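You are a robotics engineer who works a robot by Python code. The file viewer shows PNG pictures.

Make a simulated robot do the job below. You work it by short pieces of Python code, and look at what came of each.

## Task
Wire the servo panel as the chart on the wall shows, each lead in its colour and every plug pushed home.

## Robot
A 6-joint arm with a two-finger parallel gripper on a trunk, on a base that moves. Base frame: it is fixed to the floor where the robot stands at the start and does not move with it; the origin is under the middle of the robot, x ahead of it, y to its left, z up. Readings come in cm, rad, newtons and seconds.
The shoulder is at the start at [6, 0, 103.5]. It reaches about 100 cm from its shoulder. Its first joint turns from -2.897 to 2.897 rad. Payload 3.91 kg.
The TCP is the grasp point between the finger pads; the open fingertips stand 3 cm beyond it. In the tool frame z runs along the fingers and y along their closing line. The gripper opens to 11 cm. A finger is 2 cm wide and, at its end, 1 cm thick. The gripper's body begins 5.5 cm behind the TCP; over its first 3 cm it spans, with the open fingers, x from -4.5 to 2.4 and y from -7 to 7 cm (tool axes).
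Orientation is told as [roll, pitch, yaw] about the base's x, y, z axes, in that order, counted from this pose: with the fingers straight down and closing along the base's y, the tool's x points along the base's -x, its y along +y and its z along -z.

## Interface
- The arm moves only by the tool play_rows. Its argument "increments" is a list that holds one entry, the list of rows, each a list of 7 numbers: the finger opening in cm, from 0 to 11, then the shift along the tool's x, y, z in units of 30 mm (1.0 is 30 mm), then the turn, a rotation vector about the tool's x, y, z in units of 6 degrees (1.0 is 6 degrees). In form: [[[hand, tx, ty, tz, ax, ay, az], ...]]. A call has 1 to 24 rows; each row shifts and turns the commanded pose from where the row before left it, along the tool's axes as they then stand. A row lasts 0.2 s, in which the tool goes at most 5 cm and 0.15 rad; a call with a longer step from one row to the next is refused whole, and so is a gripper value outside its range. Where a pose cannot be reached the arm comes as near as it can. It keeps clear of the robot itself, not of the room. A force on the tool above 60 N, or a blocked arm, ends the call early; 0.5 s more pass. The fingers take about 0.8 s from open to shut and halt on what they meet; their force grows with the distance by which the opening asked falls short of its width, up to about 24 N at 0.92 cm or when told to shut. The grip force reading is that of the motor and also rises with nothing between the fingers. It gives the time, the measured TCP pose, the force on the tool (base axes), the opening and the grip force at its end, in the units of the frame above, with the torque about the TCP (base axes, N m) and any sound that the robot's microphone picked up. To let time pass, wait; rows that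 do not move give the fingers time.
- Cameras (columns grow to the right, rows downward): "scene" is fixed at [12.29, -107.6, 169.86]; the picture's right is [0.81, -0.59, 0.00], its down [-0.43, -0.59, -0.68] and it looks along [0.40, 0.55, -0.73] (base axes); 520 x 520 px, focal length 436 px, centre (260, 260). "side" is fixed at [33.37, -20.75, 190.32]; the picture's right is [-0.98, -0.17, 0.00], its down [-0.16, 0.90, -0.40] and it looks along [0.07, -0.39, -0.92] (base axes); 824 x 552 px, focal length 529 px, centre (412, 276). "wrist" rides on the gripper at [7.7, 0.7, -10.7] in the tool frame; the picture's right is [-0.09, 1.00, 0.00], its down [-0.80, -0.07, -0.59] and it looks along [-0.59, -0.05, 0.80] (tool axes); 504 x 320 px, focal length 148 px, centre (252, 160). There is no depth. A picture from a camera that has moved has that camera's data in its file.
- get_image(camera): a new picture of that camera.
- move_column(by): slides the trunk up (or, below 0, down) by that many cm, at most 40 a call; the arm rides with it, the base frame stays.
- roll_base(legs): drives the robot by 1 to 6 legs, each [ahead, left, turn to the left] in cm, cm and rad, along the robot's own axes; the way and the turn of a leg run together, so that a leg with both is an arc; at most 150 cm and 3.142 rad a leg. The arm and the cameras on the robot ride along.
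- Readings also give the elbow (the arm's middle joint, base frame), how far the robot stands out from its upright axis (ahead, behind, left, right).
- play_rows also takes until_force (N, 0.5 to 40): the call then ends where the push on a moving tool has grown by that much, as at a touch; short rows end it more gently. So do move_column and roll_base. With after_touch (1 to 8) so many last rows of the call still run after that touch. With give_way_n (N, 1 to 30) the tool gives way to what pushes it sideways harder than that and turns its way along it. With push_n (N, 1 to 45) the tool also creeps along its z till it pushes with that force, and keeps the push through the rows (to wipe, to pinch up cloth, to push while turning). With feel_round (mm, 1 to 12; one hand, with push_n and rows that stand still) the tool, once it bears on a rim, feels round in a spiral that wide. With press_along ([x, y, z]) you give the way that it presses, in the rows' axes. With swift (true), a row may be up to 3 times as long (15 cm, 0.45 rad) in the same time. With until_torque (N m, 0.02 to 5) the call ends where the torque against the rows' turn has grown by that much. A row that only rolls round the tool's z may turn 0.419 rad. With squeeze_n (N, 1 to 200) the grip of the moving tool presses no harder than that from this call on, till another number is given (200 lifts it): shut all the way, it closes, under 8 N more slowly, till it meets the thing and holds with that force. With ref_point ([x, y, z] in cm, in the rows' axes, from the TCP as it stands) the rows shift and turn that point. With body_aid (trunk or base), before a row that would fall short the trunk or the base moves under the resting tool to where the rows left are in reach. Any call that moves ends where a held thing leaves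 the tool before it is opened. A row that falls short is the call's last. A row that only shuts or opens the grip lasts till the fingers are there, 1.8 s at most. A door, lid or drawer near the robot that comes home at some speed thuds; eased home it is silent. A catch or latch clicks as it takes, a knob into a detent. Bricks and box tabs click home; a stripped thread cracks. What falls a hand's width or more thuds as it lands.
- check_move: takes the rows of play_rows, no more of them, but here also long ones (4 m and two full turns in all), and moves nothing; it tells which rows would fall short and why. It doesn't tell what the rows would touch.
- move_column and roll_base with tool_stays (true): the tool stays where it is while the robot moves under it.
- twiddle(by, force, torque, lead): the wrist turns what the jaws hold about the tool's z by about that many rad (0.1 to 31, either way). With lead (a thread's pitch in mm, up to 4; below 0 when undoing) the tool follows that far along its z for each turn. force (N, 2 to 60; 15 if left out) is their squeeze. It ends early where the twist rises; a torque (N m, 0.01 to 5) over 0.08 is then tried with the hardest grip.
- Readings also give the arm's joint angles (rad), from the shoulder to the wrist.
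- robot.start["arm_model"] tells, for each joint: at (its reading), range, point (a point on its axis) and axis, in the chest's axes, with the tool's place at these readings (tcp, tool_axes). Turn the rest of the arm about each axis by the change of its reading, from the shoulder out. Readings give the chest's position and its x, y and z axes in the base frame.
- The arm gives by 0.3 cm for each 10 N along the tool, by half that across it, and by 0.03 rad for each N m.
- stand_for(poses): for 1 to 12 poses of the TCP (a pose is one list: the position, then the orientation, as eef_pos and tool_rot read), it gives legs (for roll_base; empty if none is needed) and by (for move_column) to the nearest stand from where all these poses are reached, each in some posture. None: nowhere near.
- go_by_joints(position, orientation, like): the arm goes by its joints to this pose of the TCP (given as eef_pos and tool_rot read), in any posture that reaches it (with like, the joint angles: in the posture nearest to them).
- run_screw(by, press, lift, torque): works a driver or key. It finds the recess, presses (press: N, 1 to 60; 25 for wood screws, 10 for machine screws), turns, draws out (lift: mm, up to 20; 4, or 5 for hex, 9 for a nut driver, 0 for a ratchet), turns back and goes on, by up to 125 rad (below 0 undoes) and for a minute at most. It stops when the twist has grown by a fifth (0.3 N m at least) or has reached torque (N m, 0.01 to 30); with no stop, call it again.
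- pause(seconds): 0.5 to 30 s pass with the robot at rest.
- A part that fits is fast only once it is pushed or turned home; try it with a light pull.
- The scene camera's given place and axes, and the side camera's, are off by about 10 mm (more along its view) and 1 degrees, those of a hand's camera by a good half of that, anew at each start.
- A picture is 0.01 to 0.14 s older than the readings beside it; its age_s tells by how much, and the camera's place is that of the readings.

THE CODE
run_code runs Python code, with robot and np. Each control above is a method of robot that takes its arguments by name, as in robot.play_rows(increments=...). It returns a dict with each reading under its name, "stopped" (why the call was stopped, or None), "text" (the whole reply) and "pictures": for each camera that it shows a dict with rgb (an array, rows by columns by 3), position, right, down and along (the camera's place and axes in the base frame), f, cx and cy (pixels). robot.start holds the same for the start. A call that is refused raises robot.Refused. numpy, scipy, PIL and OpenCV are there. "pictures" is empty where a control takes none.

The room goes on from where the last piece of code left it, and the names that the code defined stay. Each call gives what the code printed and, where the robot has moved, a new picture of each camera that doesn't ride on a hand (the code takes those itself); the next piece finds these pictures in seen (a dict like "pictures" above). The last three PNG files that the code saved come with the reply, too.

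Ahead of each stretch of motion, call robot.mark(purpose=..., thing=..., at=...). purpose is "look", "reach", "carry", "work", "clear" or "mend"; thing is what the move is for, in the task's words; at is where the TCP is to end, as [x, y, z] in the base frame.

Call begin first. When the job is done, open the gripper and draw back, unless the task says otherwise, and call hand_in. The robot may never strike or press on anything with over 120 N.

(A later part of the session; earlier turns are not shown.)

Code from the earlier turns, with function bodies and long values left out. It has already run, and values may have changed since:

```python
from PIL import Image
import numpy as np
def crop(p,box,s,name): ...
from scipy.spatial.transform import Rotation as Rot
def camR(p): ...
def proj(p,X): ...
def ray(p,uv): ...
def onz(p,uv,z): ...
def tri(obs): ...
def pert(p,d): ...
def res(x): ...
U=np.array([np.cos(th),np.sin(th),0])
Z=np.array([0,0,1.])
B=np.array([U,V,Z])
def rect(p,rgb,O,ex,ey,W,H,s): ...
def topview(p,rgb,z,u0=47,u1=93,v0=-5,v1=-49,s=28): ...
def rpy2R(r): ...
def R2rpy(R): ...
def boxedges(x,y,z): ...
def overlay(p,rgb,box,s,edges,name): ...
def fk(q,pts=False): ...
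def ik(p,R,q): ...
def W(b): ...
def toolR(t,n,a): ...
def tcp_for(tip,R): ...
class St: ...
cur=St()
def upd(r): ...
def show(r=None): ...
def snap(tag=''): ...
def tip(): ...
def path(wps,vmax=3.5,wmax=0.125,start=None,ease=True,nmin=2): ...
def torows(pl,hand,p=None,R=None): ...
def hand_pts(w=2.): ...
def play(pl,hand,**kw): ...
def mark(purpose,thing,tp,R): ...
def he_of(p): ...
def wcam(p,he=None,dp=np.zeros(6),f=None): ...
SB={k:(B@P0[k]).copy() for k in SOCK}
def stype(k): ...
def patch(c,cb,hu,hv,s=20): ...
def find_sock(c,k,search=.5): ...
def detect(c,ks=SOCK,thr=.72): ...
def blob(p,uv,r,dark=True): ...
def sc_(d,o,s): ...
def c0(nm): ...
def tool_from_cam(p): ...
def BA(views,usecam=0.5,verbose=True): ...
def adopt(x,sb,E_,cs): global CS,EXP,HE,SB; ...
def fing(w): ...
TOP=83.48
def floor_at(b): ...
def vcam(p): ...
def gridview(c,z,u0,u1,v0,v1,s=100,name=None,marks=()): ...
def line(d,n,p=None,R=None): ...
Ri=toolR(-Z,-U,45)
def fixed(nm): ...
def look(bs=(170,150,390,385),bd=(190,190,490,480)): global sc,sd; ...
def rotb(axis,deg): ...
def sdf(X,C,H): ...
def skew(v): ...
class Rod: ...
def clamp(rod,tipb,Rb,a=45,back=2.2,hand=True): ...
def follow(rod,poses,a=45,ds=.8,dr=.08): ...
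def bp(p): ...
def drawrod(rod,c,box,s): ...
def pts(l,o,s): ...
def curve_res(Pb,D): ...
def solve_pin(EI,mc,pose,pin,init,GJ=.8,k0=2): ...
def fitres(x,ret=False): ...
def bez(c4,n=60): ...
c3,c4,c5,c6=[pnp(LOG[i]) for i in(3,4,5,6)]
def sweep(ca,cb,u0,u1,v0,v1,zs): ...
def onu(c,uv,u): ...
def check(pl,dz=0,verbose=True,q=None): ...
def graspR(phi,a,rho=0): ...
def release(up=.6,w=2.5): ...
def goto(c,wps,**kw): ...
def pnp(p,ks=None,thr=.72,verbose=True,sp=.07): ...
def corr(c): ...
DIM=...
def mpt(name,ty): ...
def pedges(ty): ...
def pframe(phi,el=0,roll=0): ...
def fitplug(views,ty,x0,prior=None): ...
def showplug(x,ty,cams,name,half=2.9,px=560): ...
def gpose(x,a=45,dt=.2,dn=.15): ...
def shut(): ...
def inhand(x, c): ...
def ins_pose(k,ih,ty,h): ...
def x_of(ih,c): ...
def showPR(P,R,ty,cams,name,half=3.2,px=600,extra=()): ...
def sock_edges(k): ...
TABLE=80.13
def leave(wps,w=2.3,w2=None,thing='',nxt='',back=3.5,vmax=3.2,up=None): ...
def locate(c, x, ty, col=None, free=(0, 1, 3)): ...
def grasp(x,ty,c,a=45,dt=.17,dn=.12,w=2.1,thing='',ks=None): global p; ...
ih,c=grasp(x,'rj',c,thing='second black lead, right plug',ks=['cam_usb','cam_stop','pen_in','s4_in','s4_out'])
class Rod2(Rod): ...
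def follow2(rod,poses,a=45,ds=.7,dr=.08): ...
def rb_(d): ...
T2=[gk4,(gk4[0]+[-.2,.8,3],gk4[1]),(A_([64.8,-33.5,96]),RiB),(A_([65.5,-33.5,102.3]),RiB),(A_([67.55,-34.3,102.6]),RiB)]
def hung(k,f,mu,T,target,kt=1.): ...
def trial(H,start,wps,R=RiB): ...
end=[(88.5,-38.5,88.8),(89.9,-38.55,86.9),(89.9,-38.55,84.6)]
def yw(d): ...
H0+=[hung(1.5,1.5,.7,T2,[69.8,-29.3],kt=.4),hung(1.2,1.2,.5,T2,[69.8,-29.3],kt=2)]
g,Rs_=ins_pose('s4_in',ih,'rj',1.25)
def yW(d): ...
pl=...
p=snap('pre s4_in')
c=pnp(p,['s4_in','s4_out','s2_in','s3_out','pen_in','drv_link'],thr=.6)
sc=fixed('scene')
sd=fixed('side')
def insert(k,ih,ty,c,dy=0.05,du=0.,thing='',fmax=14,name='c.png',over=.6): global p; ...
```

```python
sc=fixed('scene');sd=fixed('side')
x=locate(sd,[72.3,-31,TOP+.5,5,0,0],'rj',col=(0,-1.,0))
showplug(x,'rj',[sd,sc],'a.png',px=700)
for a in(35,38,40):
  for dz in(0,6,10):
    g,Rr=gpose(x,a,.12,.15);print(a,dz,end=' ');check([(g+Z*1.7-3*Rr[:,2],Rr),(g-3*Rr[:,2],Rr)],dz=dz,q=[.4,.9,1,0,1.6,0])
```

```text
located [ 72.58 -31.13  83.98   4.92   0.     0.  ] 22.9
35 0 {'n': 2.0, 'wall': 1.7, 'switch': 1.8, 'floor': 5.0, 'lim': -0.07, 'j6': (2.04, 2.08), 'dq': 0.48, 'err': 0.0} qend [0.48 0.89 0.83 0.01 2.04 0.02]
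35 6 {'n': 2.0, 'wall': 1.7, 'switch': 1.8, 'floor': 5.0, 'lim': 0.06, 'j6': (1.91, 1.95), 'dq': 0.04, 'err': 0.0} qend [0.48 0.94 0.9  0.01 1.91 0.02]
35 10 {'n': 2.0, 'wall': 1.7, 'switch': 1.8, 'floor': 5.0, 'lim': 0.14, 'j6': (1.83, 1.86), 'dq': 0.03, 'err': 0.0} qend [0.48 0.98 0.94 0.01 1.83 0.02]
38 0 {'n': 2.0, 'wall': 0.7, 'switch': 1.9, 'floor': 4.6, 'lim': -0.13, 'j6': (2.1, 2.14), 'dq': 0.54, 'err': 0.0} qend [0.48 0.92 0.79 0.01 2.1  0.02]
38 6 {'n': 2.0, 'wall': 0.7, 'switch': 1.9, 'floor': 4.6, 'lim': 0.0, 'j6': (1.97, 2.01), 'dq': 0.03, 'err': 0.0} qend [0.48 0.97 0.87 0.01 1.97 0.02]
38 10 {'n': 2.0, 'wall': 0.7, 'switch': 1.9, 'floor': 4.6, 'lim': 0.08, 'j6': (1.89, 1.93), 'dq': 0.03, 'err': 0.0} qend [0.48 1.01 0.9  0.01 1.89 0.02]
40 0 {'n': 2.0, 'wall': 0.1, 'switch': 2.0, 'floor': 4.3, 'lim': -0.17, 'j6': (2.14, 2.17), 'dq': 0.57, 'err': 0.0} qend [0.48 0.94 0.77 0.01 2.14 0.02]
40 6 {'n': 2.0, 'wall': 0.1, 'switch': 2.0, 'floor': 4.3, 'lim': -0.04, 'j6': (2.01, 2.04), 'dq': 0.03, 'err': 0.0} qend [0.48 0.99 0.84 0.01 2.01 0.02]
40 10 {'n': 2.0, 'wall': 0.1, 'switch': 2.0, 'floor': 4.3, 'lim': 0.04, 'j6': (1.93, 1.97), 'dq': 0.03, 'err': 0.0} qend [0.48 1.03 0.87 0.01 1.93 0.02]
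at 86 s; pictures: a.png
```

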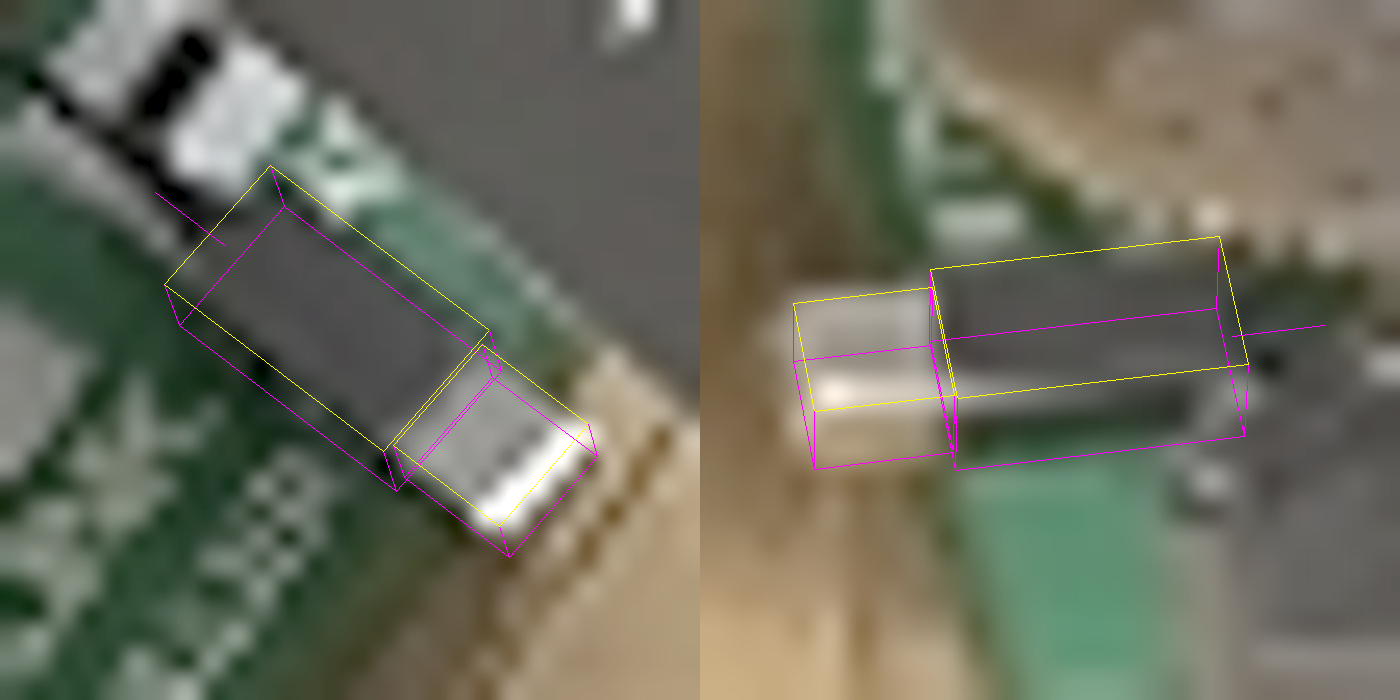

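```python
def let_go(thing,w=2.4,back=4.5,up=None):
    up=max(cur.r['ft_force'][2],0)*.045 if up is None else up
    pl=[(cur.p+Z*up,cur.R)]*3;t0=pl[-1][0]+3*cur.R[:,2];t1=t0-back*cur.R[:,2]+Z*.5
    pl2=path([(t1,cur.R)],start=(t0,cur.R),vmax=2.2);mark('clear',thing,t1,cur.R)
    return play(pl+pl2,[0,w,w]+[w]*len(pl2))
let_go('second black lead, seated plug');show()
g,Rr=gpose(x,36,.1,.15);hov=g+Z*1.8
mark('reach','second black lead, free plug',hov,Rr)
upd(robot.move_column(by=8));show()
pl=path([(W([76,-32,91]),Rot.from_matrix([cur.R,Rr]).mean(weights=[.4,.6]).as_matrix()),(hov+W([-.6,0,1.8]),graspR(5,31)[0]),(hov,Rr)],vmax=2.6);i=check(pl)
assert i['wall']>1 and i['lim']>.03 and i['switch']>1
r=play(pl,2.2);show()
p=snap('k4a');c=pnp(p,['lamp_in','ctl_lamp','ctl_stop','cam_usb','cam_stop','pen_in','drv_pow','sup_12']);x=locate(c,x,'rj',col=(0,-1.,0));showplug(x,'rj',[c],'a.png',half=4,px=700)
sc=fixed('scene');sd=fixed('side');crop(sd,(220,180,400,340),5,'b.png')
```

```text
t 88.2 tip [ 86.55 -38.68  88.46] F [0.14 0.17 0.1 ] T [-0.05 -0.01  0.03] w 2.41 0.0 q [ 0.63  0.55  1.3   0.29  0.54 -0.41] ch 82.4 stop None
t 89.7 tip [ 86.52 -38.8   96.32] F [ 0.03 -0.32  0.5 ] T [ 0.01 -0.02  0.  ] w 2.41 0.2 q [ 0.63  0.56  1.3   0.3   0.54 -0.41] ch 90.5 stop None
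{'n': 13.0, 'wall': 1.3, 'switch': 1.7, 'floor': 6.7, 'lim': 0.08, 'j6': (0.59, 1.93), 'dq': 0.13, 'err': 0.0} qend [0.48 0.95 0.89 0.01 1.93 0.02]
t 92.6 tip [ 72.52 -31.    86.07] F [ 0.25  1.19 -0.1 ] T [-0.01  0.01  0.02] w 2.19 0.1 q [0.47 0.95 0.9  0.01 1.92 0.02] ch 90.6 stop None
pnp {'lamp_in': 0.11, 'ctl_lamp': 0.02, 'ctl_stop': 0.06, 'cam_usb': 0.08, 'cam_stop': 0.1, 'sup_12': 0.1} corr [-0.09  0.03 -0.06] tip [ 72.45 -31.03  85.95]
located [ 72.58 -31.07  83.98   6.72   0.     0.  ] 34.9
at 93 s; pictures: scene, side, a.png, b.png
```

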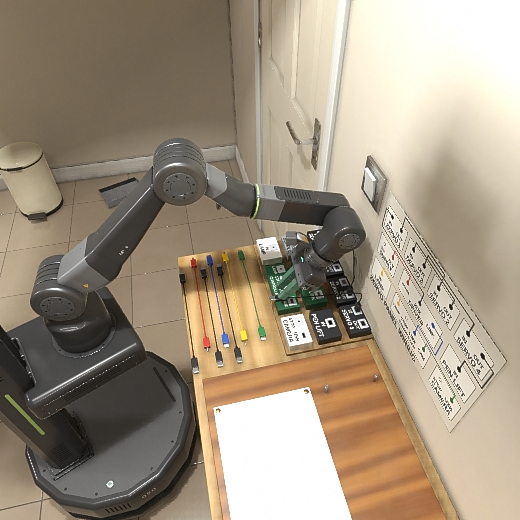

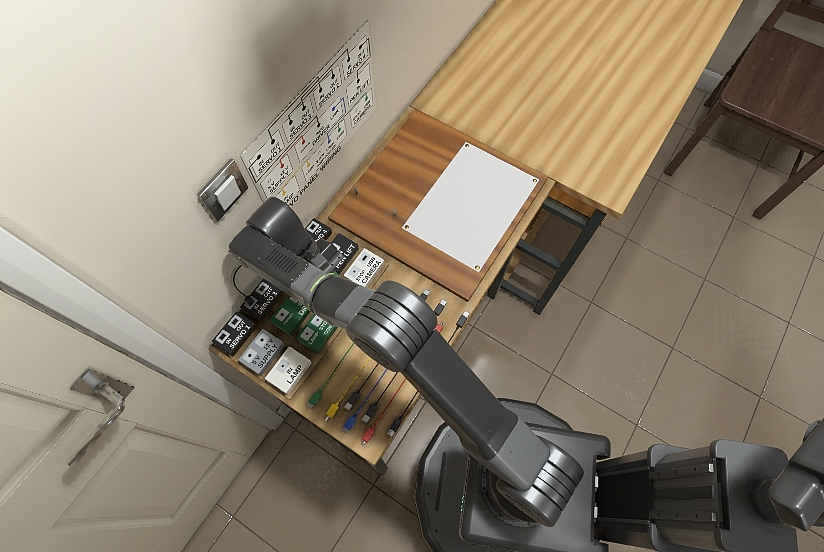

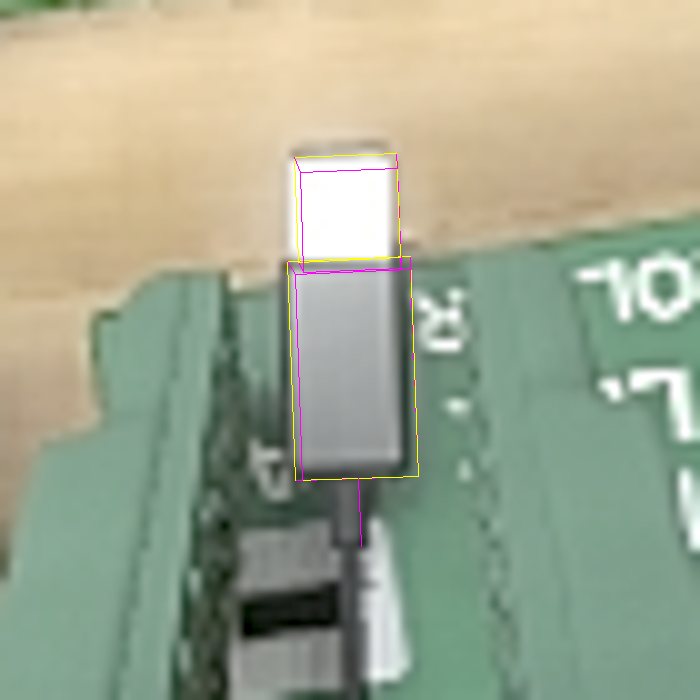

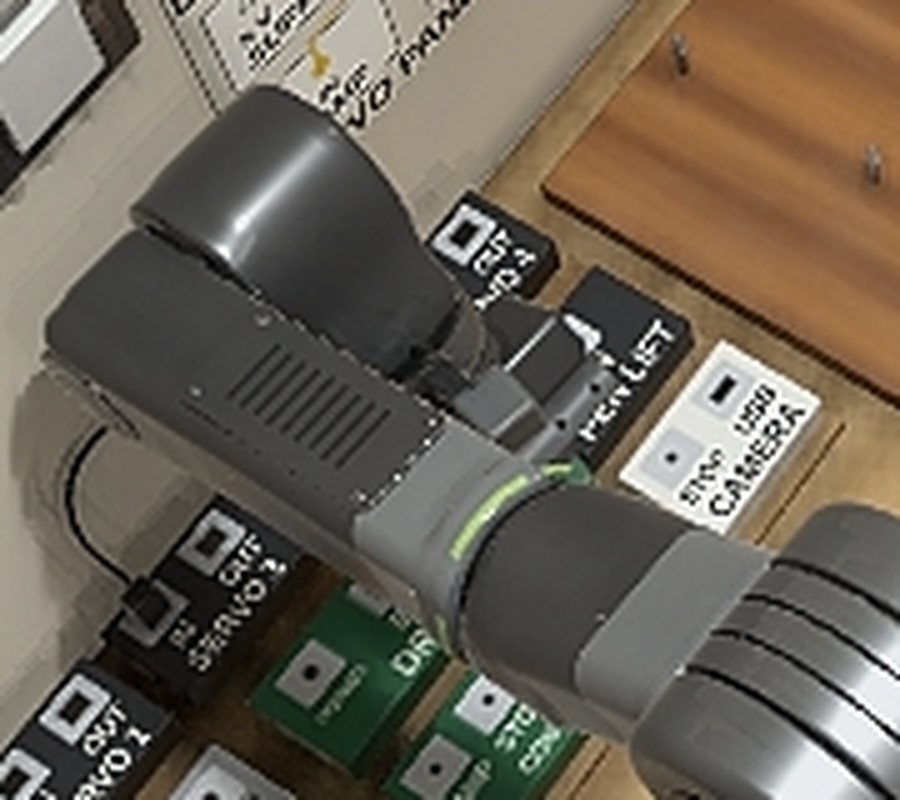

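```python
x[1]-=.05;x[0]-=.04
ih,c=grasp(x,'rj',c,a=36,dt=.08,dn=.14,thing='second black lead, free plug',ks=['lamp_in','ctl_lamp','ctl_stop','cam_usb','cam_stop','sup_12'])
showPR(*x_of(ih,c),'rj',[c],'a.png')
g,Rs_=ins_pose('s3_out',ih,'rj',1.1)
for dz in(-12,-16,-20): check([(g-3*Rs_[:,2],Rs_),(g-Z*2.4-3*Rs_[:,2],Rs_)],dz=dz,q=[.3,.5,1.3,0,.5,0])
```

```text
{'n': 3.0, 'wall': 1.2, 'switch': 2.0, 'floor': 5.0, 'lim': 0.09, 'j6': (1.89, 1.92), 'dq': 0.02, 'err': 0.0} qend [0.48 0.97 0.91 0.03 1.89 0.04]
t 94.4 tip [ 72.45 -31.08  84.08] F [ 0.77  0.22 -0.7 ] T [ 0.01 -0.02 -0.01] w 1.39 24.0 q [0.48 0.96 0.92 0.02 1.88 0.04] ch 90.6 stop None
pnp {'lamp_in': 0.09, 'ctl_lamp': 0.05, 'ctl_stop': 0.04, 'cam_usb': 0.02, 'cam_stop': 0.06, 'sup_12': 0.06} corr [-0.04 -0.02 -0.05] tip [ 72.47 -31.11  84.03]
in hand t,n -0.07709813853985246 -0.05478910080281756
{'n': 2.0, 'wall': 6.8, 'switch': 14.2, 'floor': 1.6, 'lim': 1.15, 'j6': (0.15, 0.23), 'dq': 0.11, 'err': 0.01} qend [ 0.34  0.56  1.5  -0.36  0.15  0.39]
{'n': 2.0, 'wall': 6.8, 'switch': 14.2, 'floor': 1.6, 'lim': 1.23, 'j6': (0.27, 0.34), 'dq': 0.07, 'err': 0.0} qend [ 0.34  0.51  1.42 -0.21  0.27  0.25]
{'n': 2.0, 'wall': 6.8, 'switch': 14.2, 'floor': 1.6, 'lim': 1.26, 'j6': (0.38, 0.45), 'dq': 0.07, 'err': 0.0} qend [ 0.34  0.47  1.35 -0.16  0.38  0.19]
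at 94 s; pictures: scene, side, a.png
```

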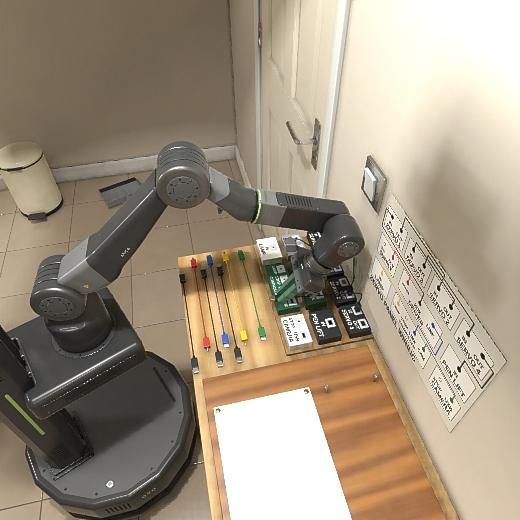

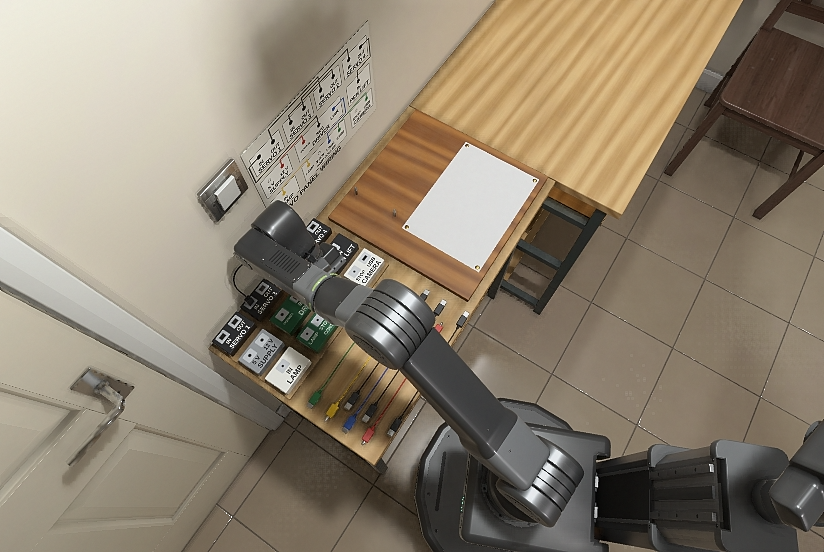

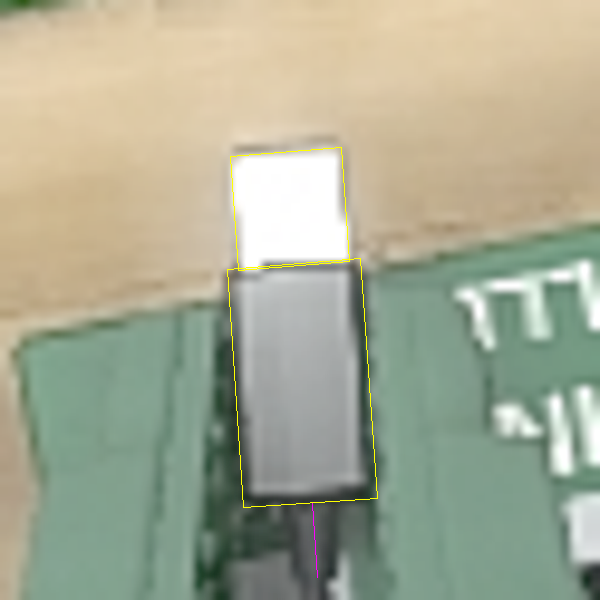

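```python
mark('carry','second black lead to SERVO 3 OUT',g,Rs_)
mid=Rot.from_matrix([cur.R,Rs_]).mean(weights=[.35,.65]).as_matrix()
pl=path([(tip()+W([0,.2,1.6]),graspR(6,30)[0]),(W([79,-27,90]),mid)],vmax=2.6);i=check(pl);assert i['wall']>.8
r=play(pl,0);show()
upd(robot.move_column(by=-16,tool_stays=True));show()
pl=path([(g+W([-3.5,-.3,1.5]),Rs_),(g,Rs_)],vmax=2.2);i=check(pl)
r=play(pl,0);show()
p=snap('pre s3_out');c=pnp(p,['s1_in','s1_out','s2_in','s3_out','drv_bus','drv_pow','s4_out'],thr=.6);sc=fixed('scene');sd=fixed('side')
showPR(*x_of(ih,c),'rj',[c],'c.png',extra=sock_edges('s3_out'));crop(p,(130,60,380,220),5,'a.png');crop(sc,(270,210,380,340),7,'b.png')
```

```text
{'n': 11.0, 'wall': 2.4, 'switch': 2.6, 'floor': 6.2, 'lim': 0.17, 'j6': (0.69, 1.84), 'dq': 0.14, 'err': 0.0} qend [ 0.39  0.51  1.49 -0.01  0.69  0.06]
t 97.5 tip [ 79.07 -27.08  90.02] F [ 0.04 -0.09 -0.2 ] T [ 0.01 -0.02  0.03] w 1.39 24.3 q [0.4  0.51 1.49 0.   0.7  0.05] ch 90.5 stop None
t 100.5 tip [ 79.09 -27.1   90.06] F [ 0.07 -0.41  0.1 ] T [ 0.02  0.03 -0.01] w 1.39 24.1 q [0.4  0.38 1.19 0.   1.12 0.05] ch 74.6 stop None
{'n': 8.0, 'wall': 6.8, 'switch': 14.2, 'floor': 4.0, 'lim': 0.96, 'j6': (0.34, 1.05), 'dq': 0.18, 'err': 0.01} qend [ 0.34  0.49  1.37 -0.17  0.34  0.2 ]
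t 102.5 tip [ 89.93 -24.3   86.72] F [ 0.03 -0.32  0.2 ] T [0.03 0.01 0.02] w 1.39 23.7 q [ 0.34  0.49  1.38 -0.17  0.34  0.2 ] ch 74.6 stop None
pnp {'s1_in': 0.09, 's1_out': 0.08, 's2_in': 0.17, 'drv_bus': 0.17, 'drv_pow': 0.13, 's4_out': 0.19} corr [-0.03  0.03  0.07] tip [ 89.92 -24.29  86.85]
at 102 s; pictures: scene, side, c.png, a.png, b.png
```

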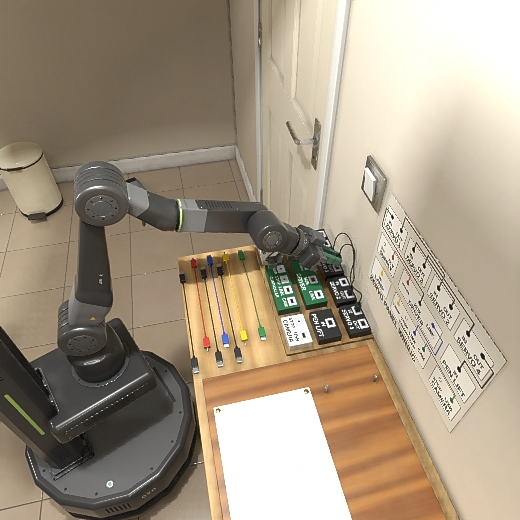

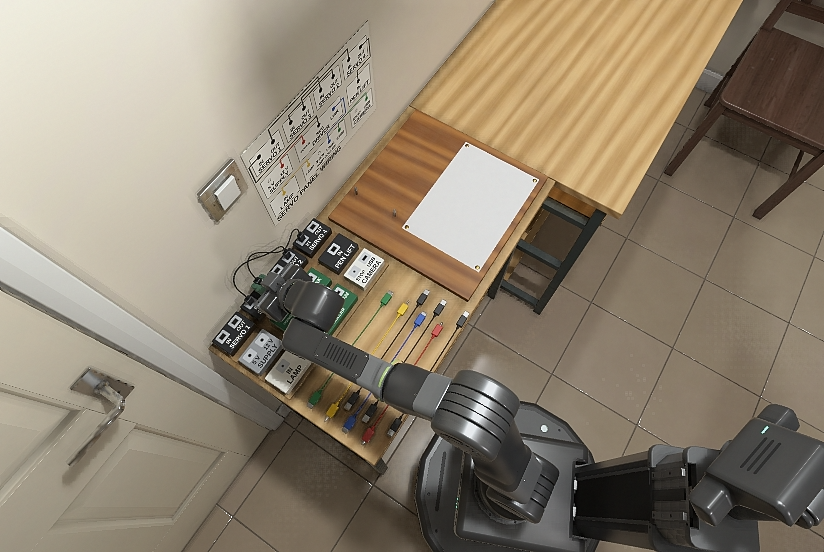

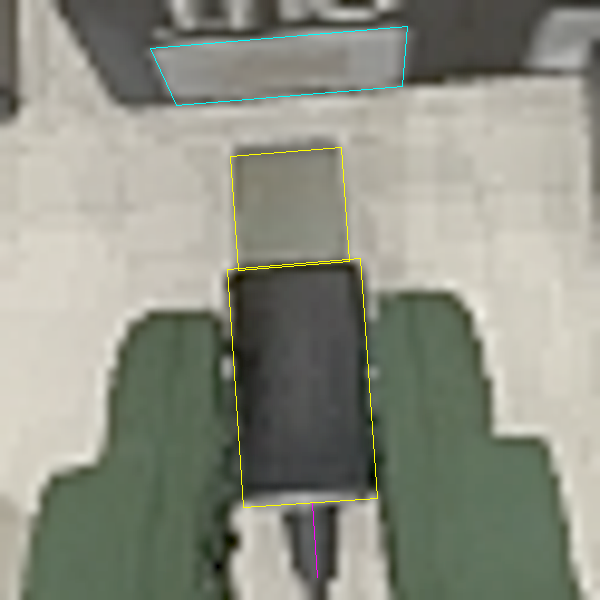

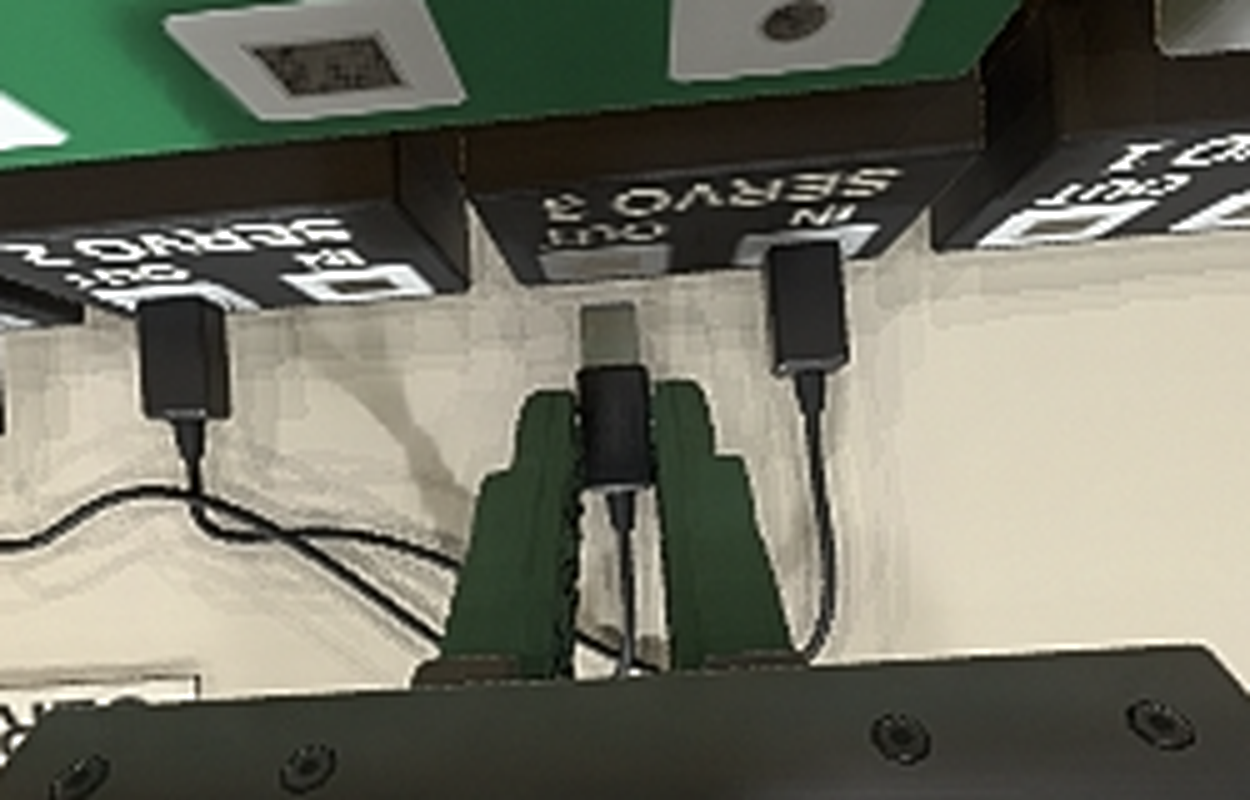

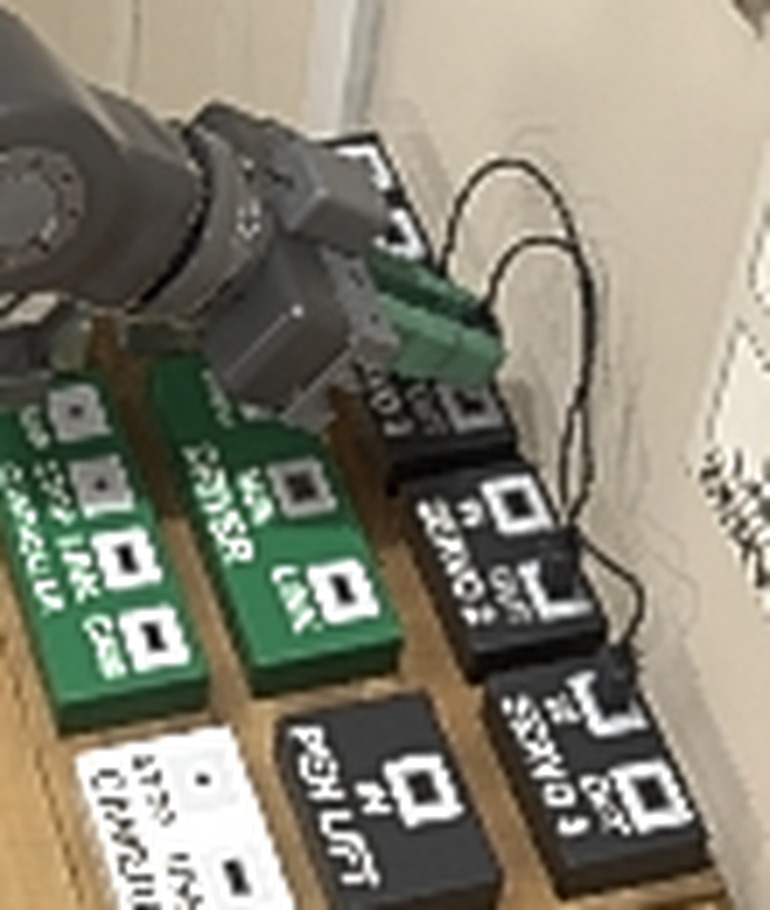

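```python
r=insert('s3_out',ih,'rj',c,thing='second black lead, plug into SERVO 3 OUT',over=.5,fmax=15)
```

```text
offset [ 0.01  0.02 -1.  ]
t 105.8 tip [ 89.87 -24.39  84.62] F [ 4.02 -0.24 10.4 ] T [-0.01 -0.4  -0.04] w 1.39 23.7 q [ 0.34  0.51  1.43 -0.23  0.25  0.26] ch 74.6 stop None
depth 1.1 of 1.2 heard snap
at 106 s; pictures: scene, side, c.png
```

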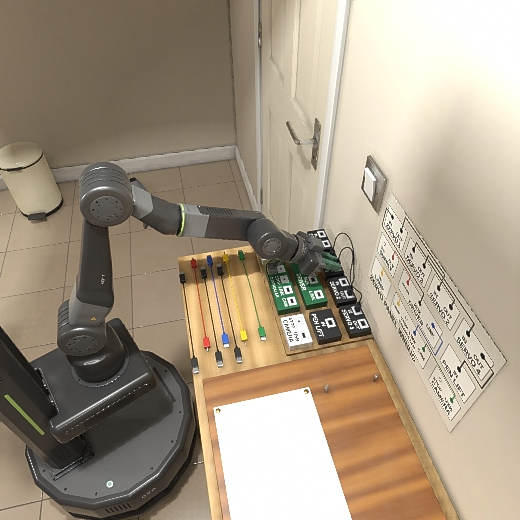

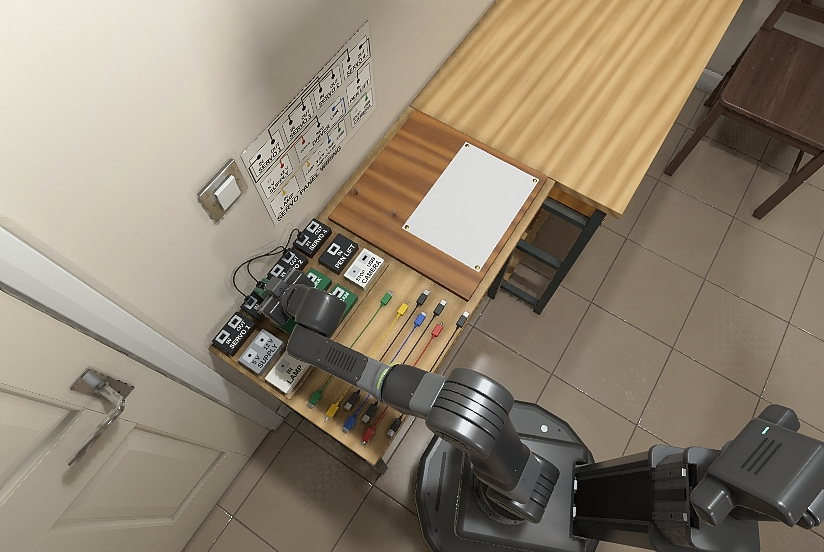

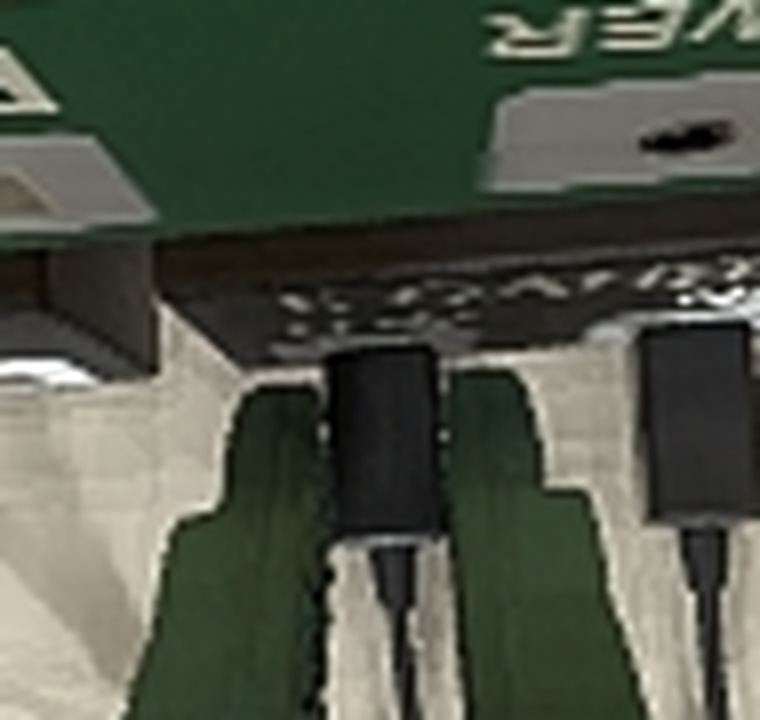

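```python
KT=['cam_usb','cam_stop','pen_in','s4_out']
x=locate(c3,[59.6,-42.05,TABLE+.5,-90,0,0],'rj')
g,Rr=gpose(x,45,.17,.12);hov=g+Z*1.7-pframe(*x[3:])[:,0]*.4
r=leave([(W([73,-31,92]),Rot.from_matrix([cur.R,Rr]).mean().as_matrix()),(hov+W([.5,2.5,3.5]),Rr),(hov,Rr)],w=2.3,w2=2.0,thing='second black lead, seated plug',nxt='third black lead, right plug')
p=snap('k3b');c=pnp(p,KT);x=locate(c,x,'rj');showplug(x,'rj',[c],'a.png',half=4,px=700)
```

```text
located [ 59.94 -42.09  80.63 -90.25   0.     0.  ] 46.4
{'n': 25.0, 'wall': 7.0, 'switch': 14.2, 'floor': 1.9, 'lim': 0.62, 'j6': (0.26, 1.39), 'dq': 0.17, 'err': 0.0} qend [ 0.4   0.29  1.81 -0.86  1.21 -1.18]
t 112.7 tip [ 59.91 -41.72  82.67] F [-0.21  0.24 -0.2 ] T [-0.02  0.    0.02] w 2.0 0.1 q [ 0.4   0.28  1.81 -0.85  1.21 -1.19] ch 74.6 stop None
pnp {'cam_usb': 0.04, 'cam_stop': 0.04, 'pen_in': 0.07} corr [-0.03 -0.05 -0.03] tip [ 59.91 -41.78  82.54]
located [ 59.58 -42.12  80.63 -90.6    0.     0.  ] 54.2
at 113 s; pictures: scene, side, a.png
```

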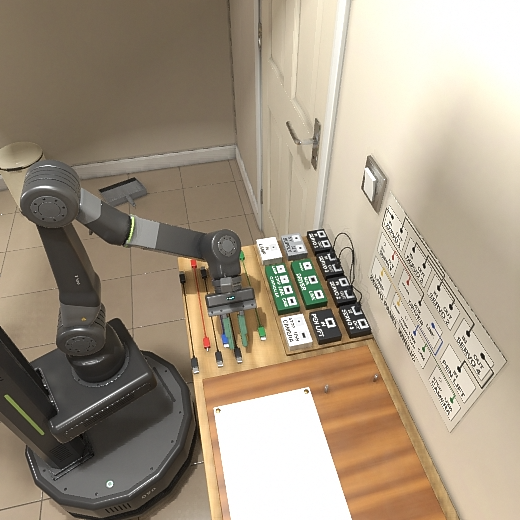

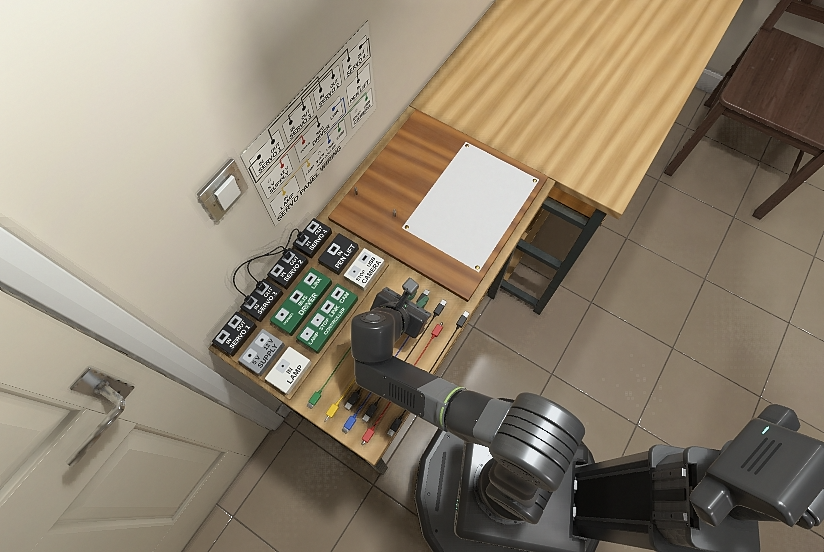

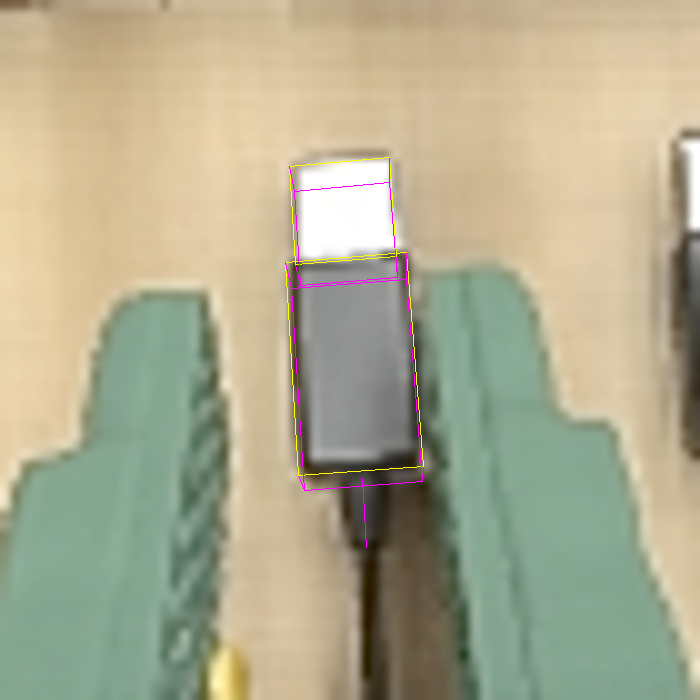

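```python
def grasp(x,ty,c,a=45,dt=.17,dn=.12,w=2.1,thing='',ks=None):
    global p
    g,Rr=gpose(x,a,dt,dn);mark('reach',thing,g,Rr)
    pl=goto(c,[(g+(tip()+corr(c)-g)@Z*.65*Z,Rr),(g,Rr)],vmax=.7,ease=False);check(pl)
    r=play(pl,w,until_force=7)
    if r['stopped']: show();print('STOPPED');return None,None
    shut();p=snap('grip');c2=pnp(p,ks);ih=inhand(x,c2)
    a_=np.radians(a);Rp=np.array([[np.cos(a_),0,np.sin(a_)],[0,0,0],[np.sin(a_),0,-np.cos(a_)]]).T;Rp[:,1]=np.cross(Rp[:,2],Rp[:,0])
    pos=ih[0].copy();pos[1]=.05;print('in hand t,n',pos@Rp[:,0],pos@Rp[:,2])
    return (pos,Rp),c2
ih,c=grasp(x,'rj',c,w=2.0,thing='third black lead, right plug',ks=KT)
if ih is not None and 1.25<cur.r['gripper_width']<1.55:
    showPR(*x_of(ih,c),'rj',[c],'t1.png')
    mark('carry','third black lead to SERVO 2 IN',*ins_pose('s2_in',ih,'rj',1.2))
    pl=path([(tip()+W([0,.8,3]),cur.R),(W([59.8,-32.4,96]),Ri),(W([60.5,-31.5,102.5]),Ri),(W([64,-29,103]),Ri),(W([67.3,-27,102.6]),Ri)],vmax=3.);check(pl)
    r=play(pl,0);show()
    p=snap('hang');c=pnp(p,verbose=False);sc=fixed('scene');sd=fixed('side');crop(sc,(220,200,340,330),7,'a.png');crop(p,(200,0,360,190),6,'b.png');Image.open('t1.png').save('c.png')
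```

```text
{'n': 3.0, 'wall': 25.9, 'switch': 27.0, 'floor': 3.6, 'lim': 0.8, 'j6': (1.17, 1.19), 'dq': 0.02, 'err': 0.01} qend [ 0.41  0.3   1.85 -0.88  1.17 -1.15]
t 114.6 tip [ 59.74 -42.14  80.78] F [ 0.3  -0.96  0.2 ] T [0. 0. 0.] w 1.42 24.0 q [ 0.41  0.3   1.85 -0.87  1.17 -1.15] ch 74.6 stop None
pnp {'cam_usb': 0.05, 'cam_stop': 0.04} corr [-0.03 -0.04 -0.02] tip [ 59.62 -42.16  80.77]
in hand t,n -0.04269614171792148 -0.1395016803878296
{'n': 25.0, 'wall': 25.6, 'switch': 26.0, 'floor': 4.9, 'lim': 0.69, 'j6': (0.89, 1.31), 'dq': 0.09, 'err': 0.0} qend [ 0.38 -0.05  1.43 -0.03  0.97  0.03]
t 118.6 tip [ 59.79 -34.15  92.06] F [ 0.16  0.39 -0.1 ] T [-0.02 -0.05 -0.01] w 1.42 24.0 q [ 0.59 -0.06  1.61  0.04  1.08 -0.57] ch 74.4 stop None
at 119 s; pictures: scene, side, a.png, b.png, c.png
```

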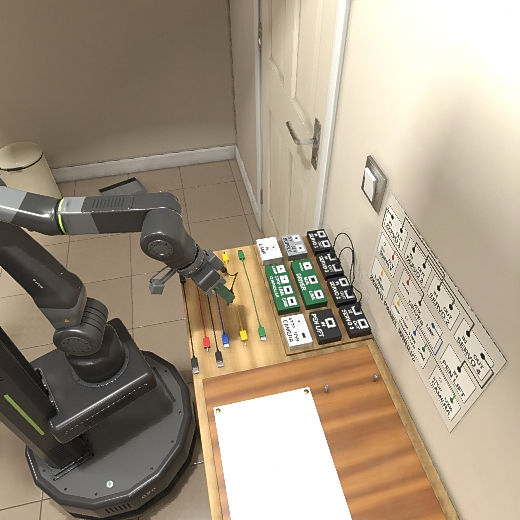

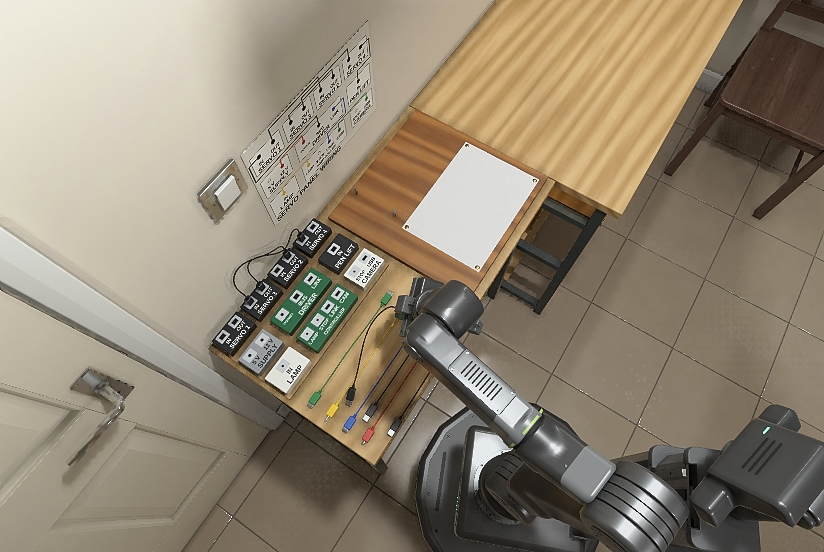

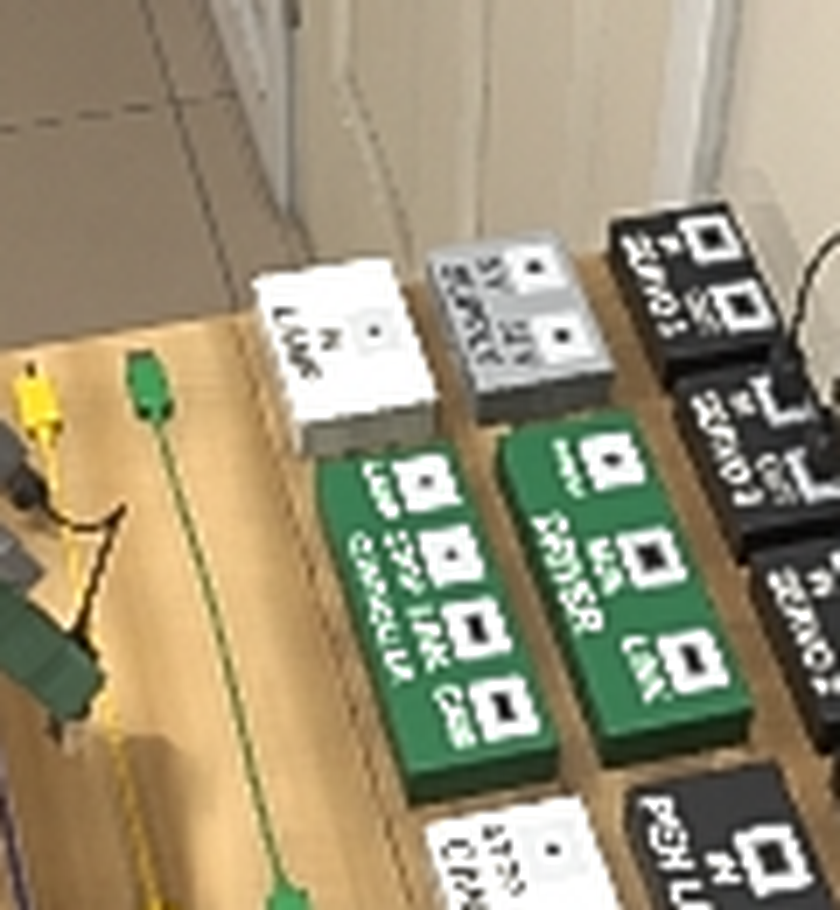

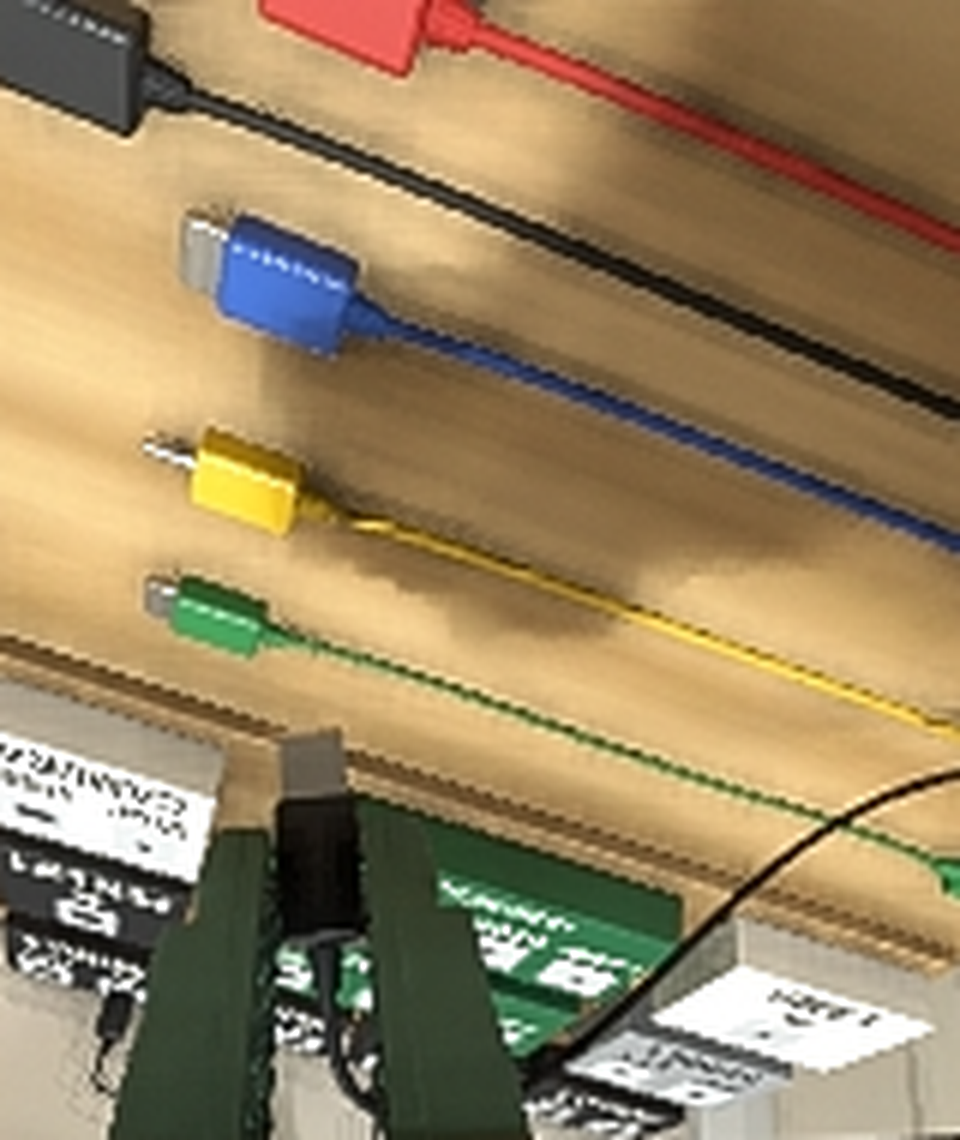

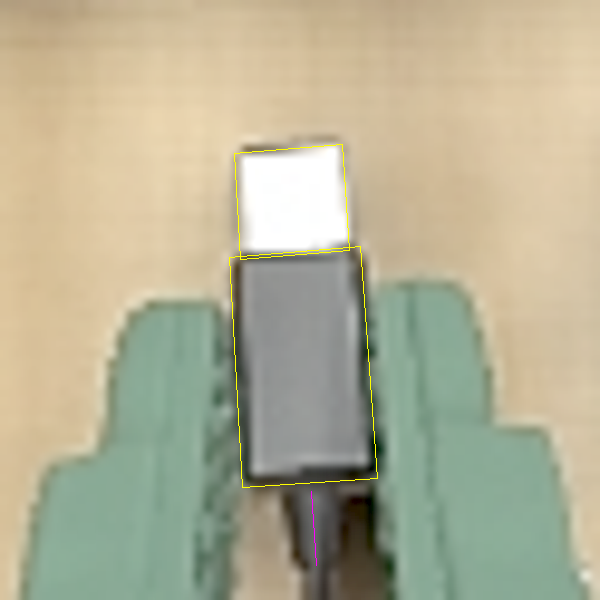

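```python
print(r['text'])
pl=path([(W([59.8,-32.4,96]),Ri),(W([60.5,-31.5,102.5]),Ri),(W([64,-29,103]),Ri),(W([67.3,-27,102.6]),Ri)],vmax=3.)
print(robot.check_move(increments=[torows(pl,0)])['text'])
print(B@cur.R, B@Ri)
```

```text
clock: 118.6
eef_pos: [40.28, -54.17, 94.68]
tool_rot: [-0.262, -0.443, 0.034]
ft_force: [0.3, 0.3, -0.1]
ft_torque: [-0.04, -0.04, -0.01]
gripper_width: 1.42
gripper_force: 24.0
joint angles: [0.588, -0.058, 0.0, 1.613, 0.037, 1.079, -0.572]
elbow: [4.96, -24.05, 117.03]
out of reach, approached as far as the arm can: row 1 (row 1: the arm would meet the robot's body; short by 1.2 cm and 0.0 rad)
joints allow a turn about the tool's z of: [3.491, -0.175]
trunk travel left (down, up): [-16.0, 38.0]
robot x, y, heading: [4.98, -27.81, 0.005]
stands out: [37.1, 28.0, 28.0, 30.5]
chest position: [5.25, -27.99, 74.43]
chest axes: [[1.0, 0.0032, 0.0001], [-0.0032, 1.0, 0.0004], [-0.0001, -0.0004, 1.0]]
would fall short: row 1, 2, 3, 4, 5, 6, 7, 8 (row 1: the arm would meet the robot's body; short by 0.2 cm and 0.052 rad; another posture of the arm reaches the last pose; with body_aid the robot looks for a place from which the rows are in reach)
[[-0.82 -0.31  0.48]
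 [-0.38  0.92 -0.06]
 [-0.43 -0.23 -0.87]] [[-0.71 -0.    0.71]
 [-0.    1.   -0.  ]
 [-0.71 -0.   -0.71]]
at 119 s; pictures: scene, side
```

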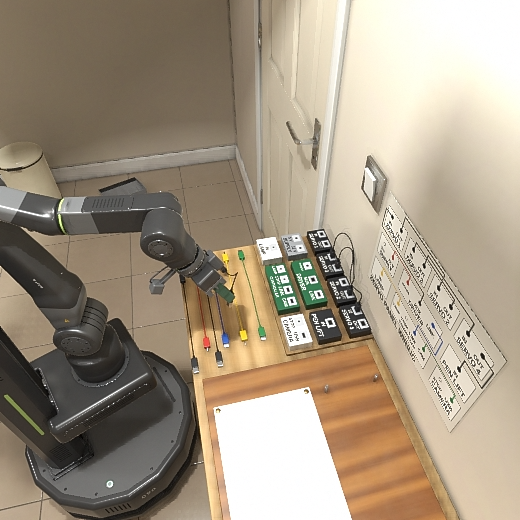

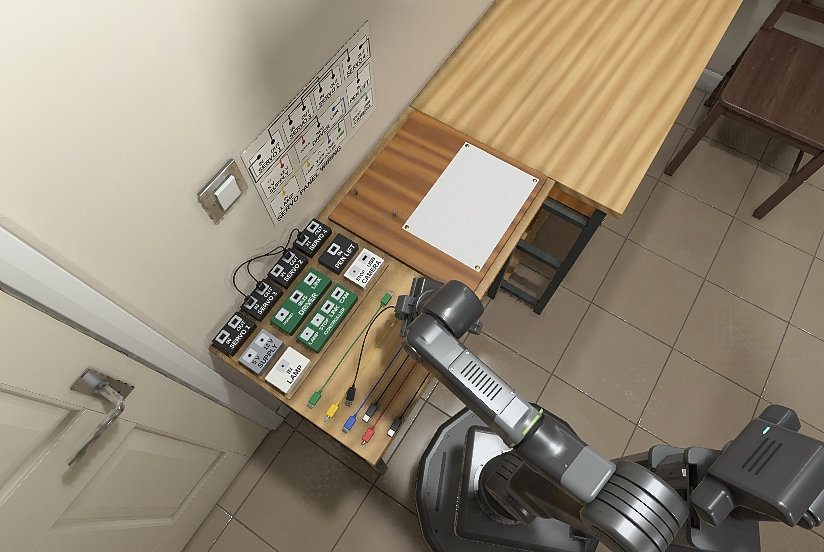

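```python
def play(pl,hand,**kw):
    hs=list(hand) if np.ndim(hand) else [hand]*len(pl)
    rows=torows(pl,hs)
    if len(rows)>5 and not kw:
        t=robot.check_move(increments=[rows[:24]])['text']
        if 'every row' not in t: raise RuntimeError(t)
    for i in range(0,len(rows),24):
        r=upd(robot.play_rows(increments=[rows[i:i+24]],**kw))
        if 'out of reach' in r['text']: print(r['text']);raise RuntimeError('fell short')
        if r['stopped']: break
    return r
mark('carry','third black lead to SERVO 2 IN',*ins_pose('s2_in',ih,'rj',1.2))
upd(robot.move_column(by=10.5));show()
pl=path([(W([64.5,-30,103]),Rot.from_matrix([cur.R,Ri]).mean(weights=[.35,.65]).as_matrix()),(W([67.3,-27,102.6]),Ri)],vmax=2.2);check(pl)
r=play(pl,0);show()
p=snap('hang');c=pnp(p,verbose=False);sc=fixed('scene');sd=fixed('side');crop(sc,(220,200,340,330),7,'a.png');crop(p,(200,0,360,190),6,'b.png');crop(sd,(290,280,380,380),9,'c.png')
```

```text
t 120.8 tip [ 59.75 -34.22 102.39] F [ 0.92 -0.37 -0.1 ] T [ 0.01  0.01 -0.04] w 1.42 24.0 q [ 0.59 -0.06  1.61  0.04  1.08 -0.58] ch 85.1 stop None
{'n': 7.0, 'wall': 28.0, 'switch': 26.2, 'floor': 25.5, 'lim': 0.94, 'j6': (0.67, 1.05), 'dq': 0.11, 'err': 0.0} qend [ 0.38 -0.03  1.71 -0.04  0.67  0.05]
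Traceback (most recent call last):
  File "code64", line 16, in <module>
    r=play(pl,0);show()
  File "code64", line 7, in play
    if 'every row' not in t: raise RuntimeError(t)
                             ^^^^^^^^^^^^^^^^^^^^^
RuntimeError: would fall short: row 1, 2, 3, 4, 5, 6, 7 (row 1: the arm would meet the robot's body; short by 0.8 cm and 0.035 rad; another posture of the arm reaches the last pose; with body_aid the robot looks for a place from which the rows are in reach)
at 121 s; pictures: scene, side
```

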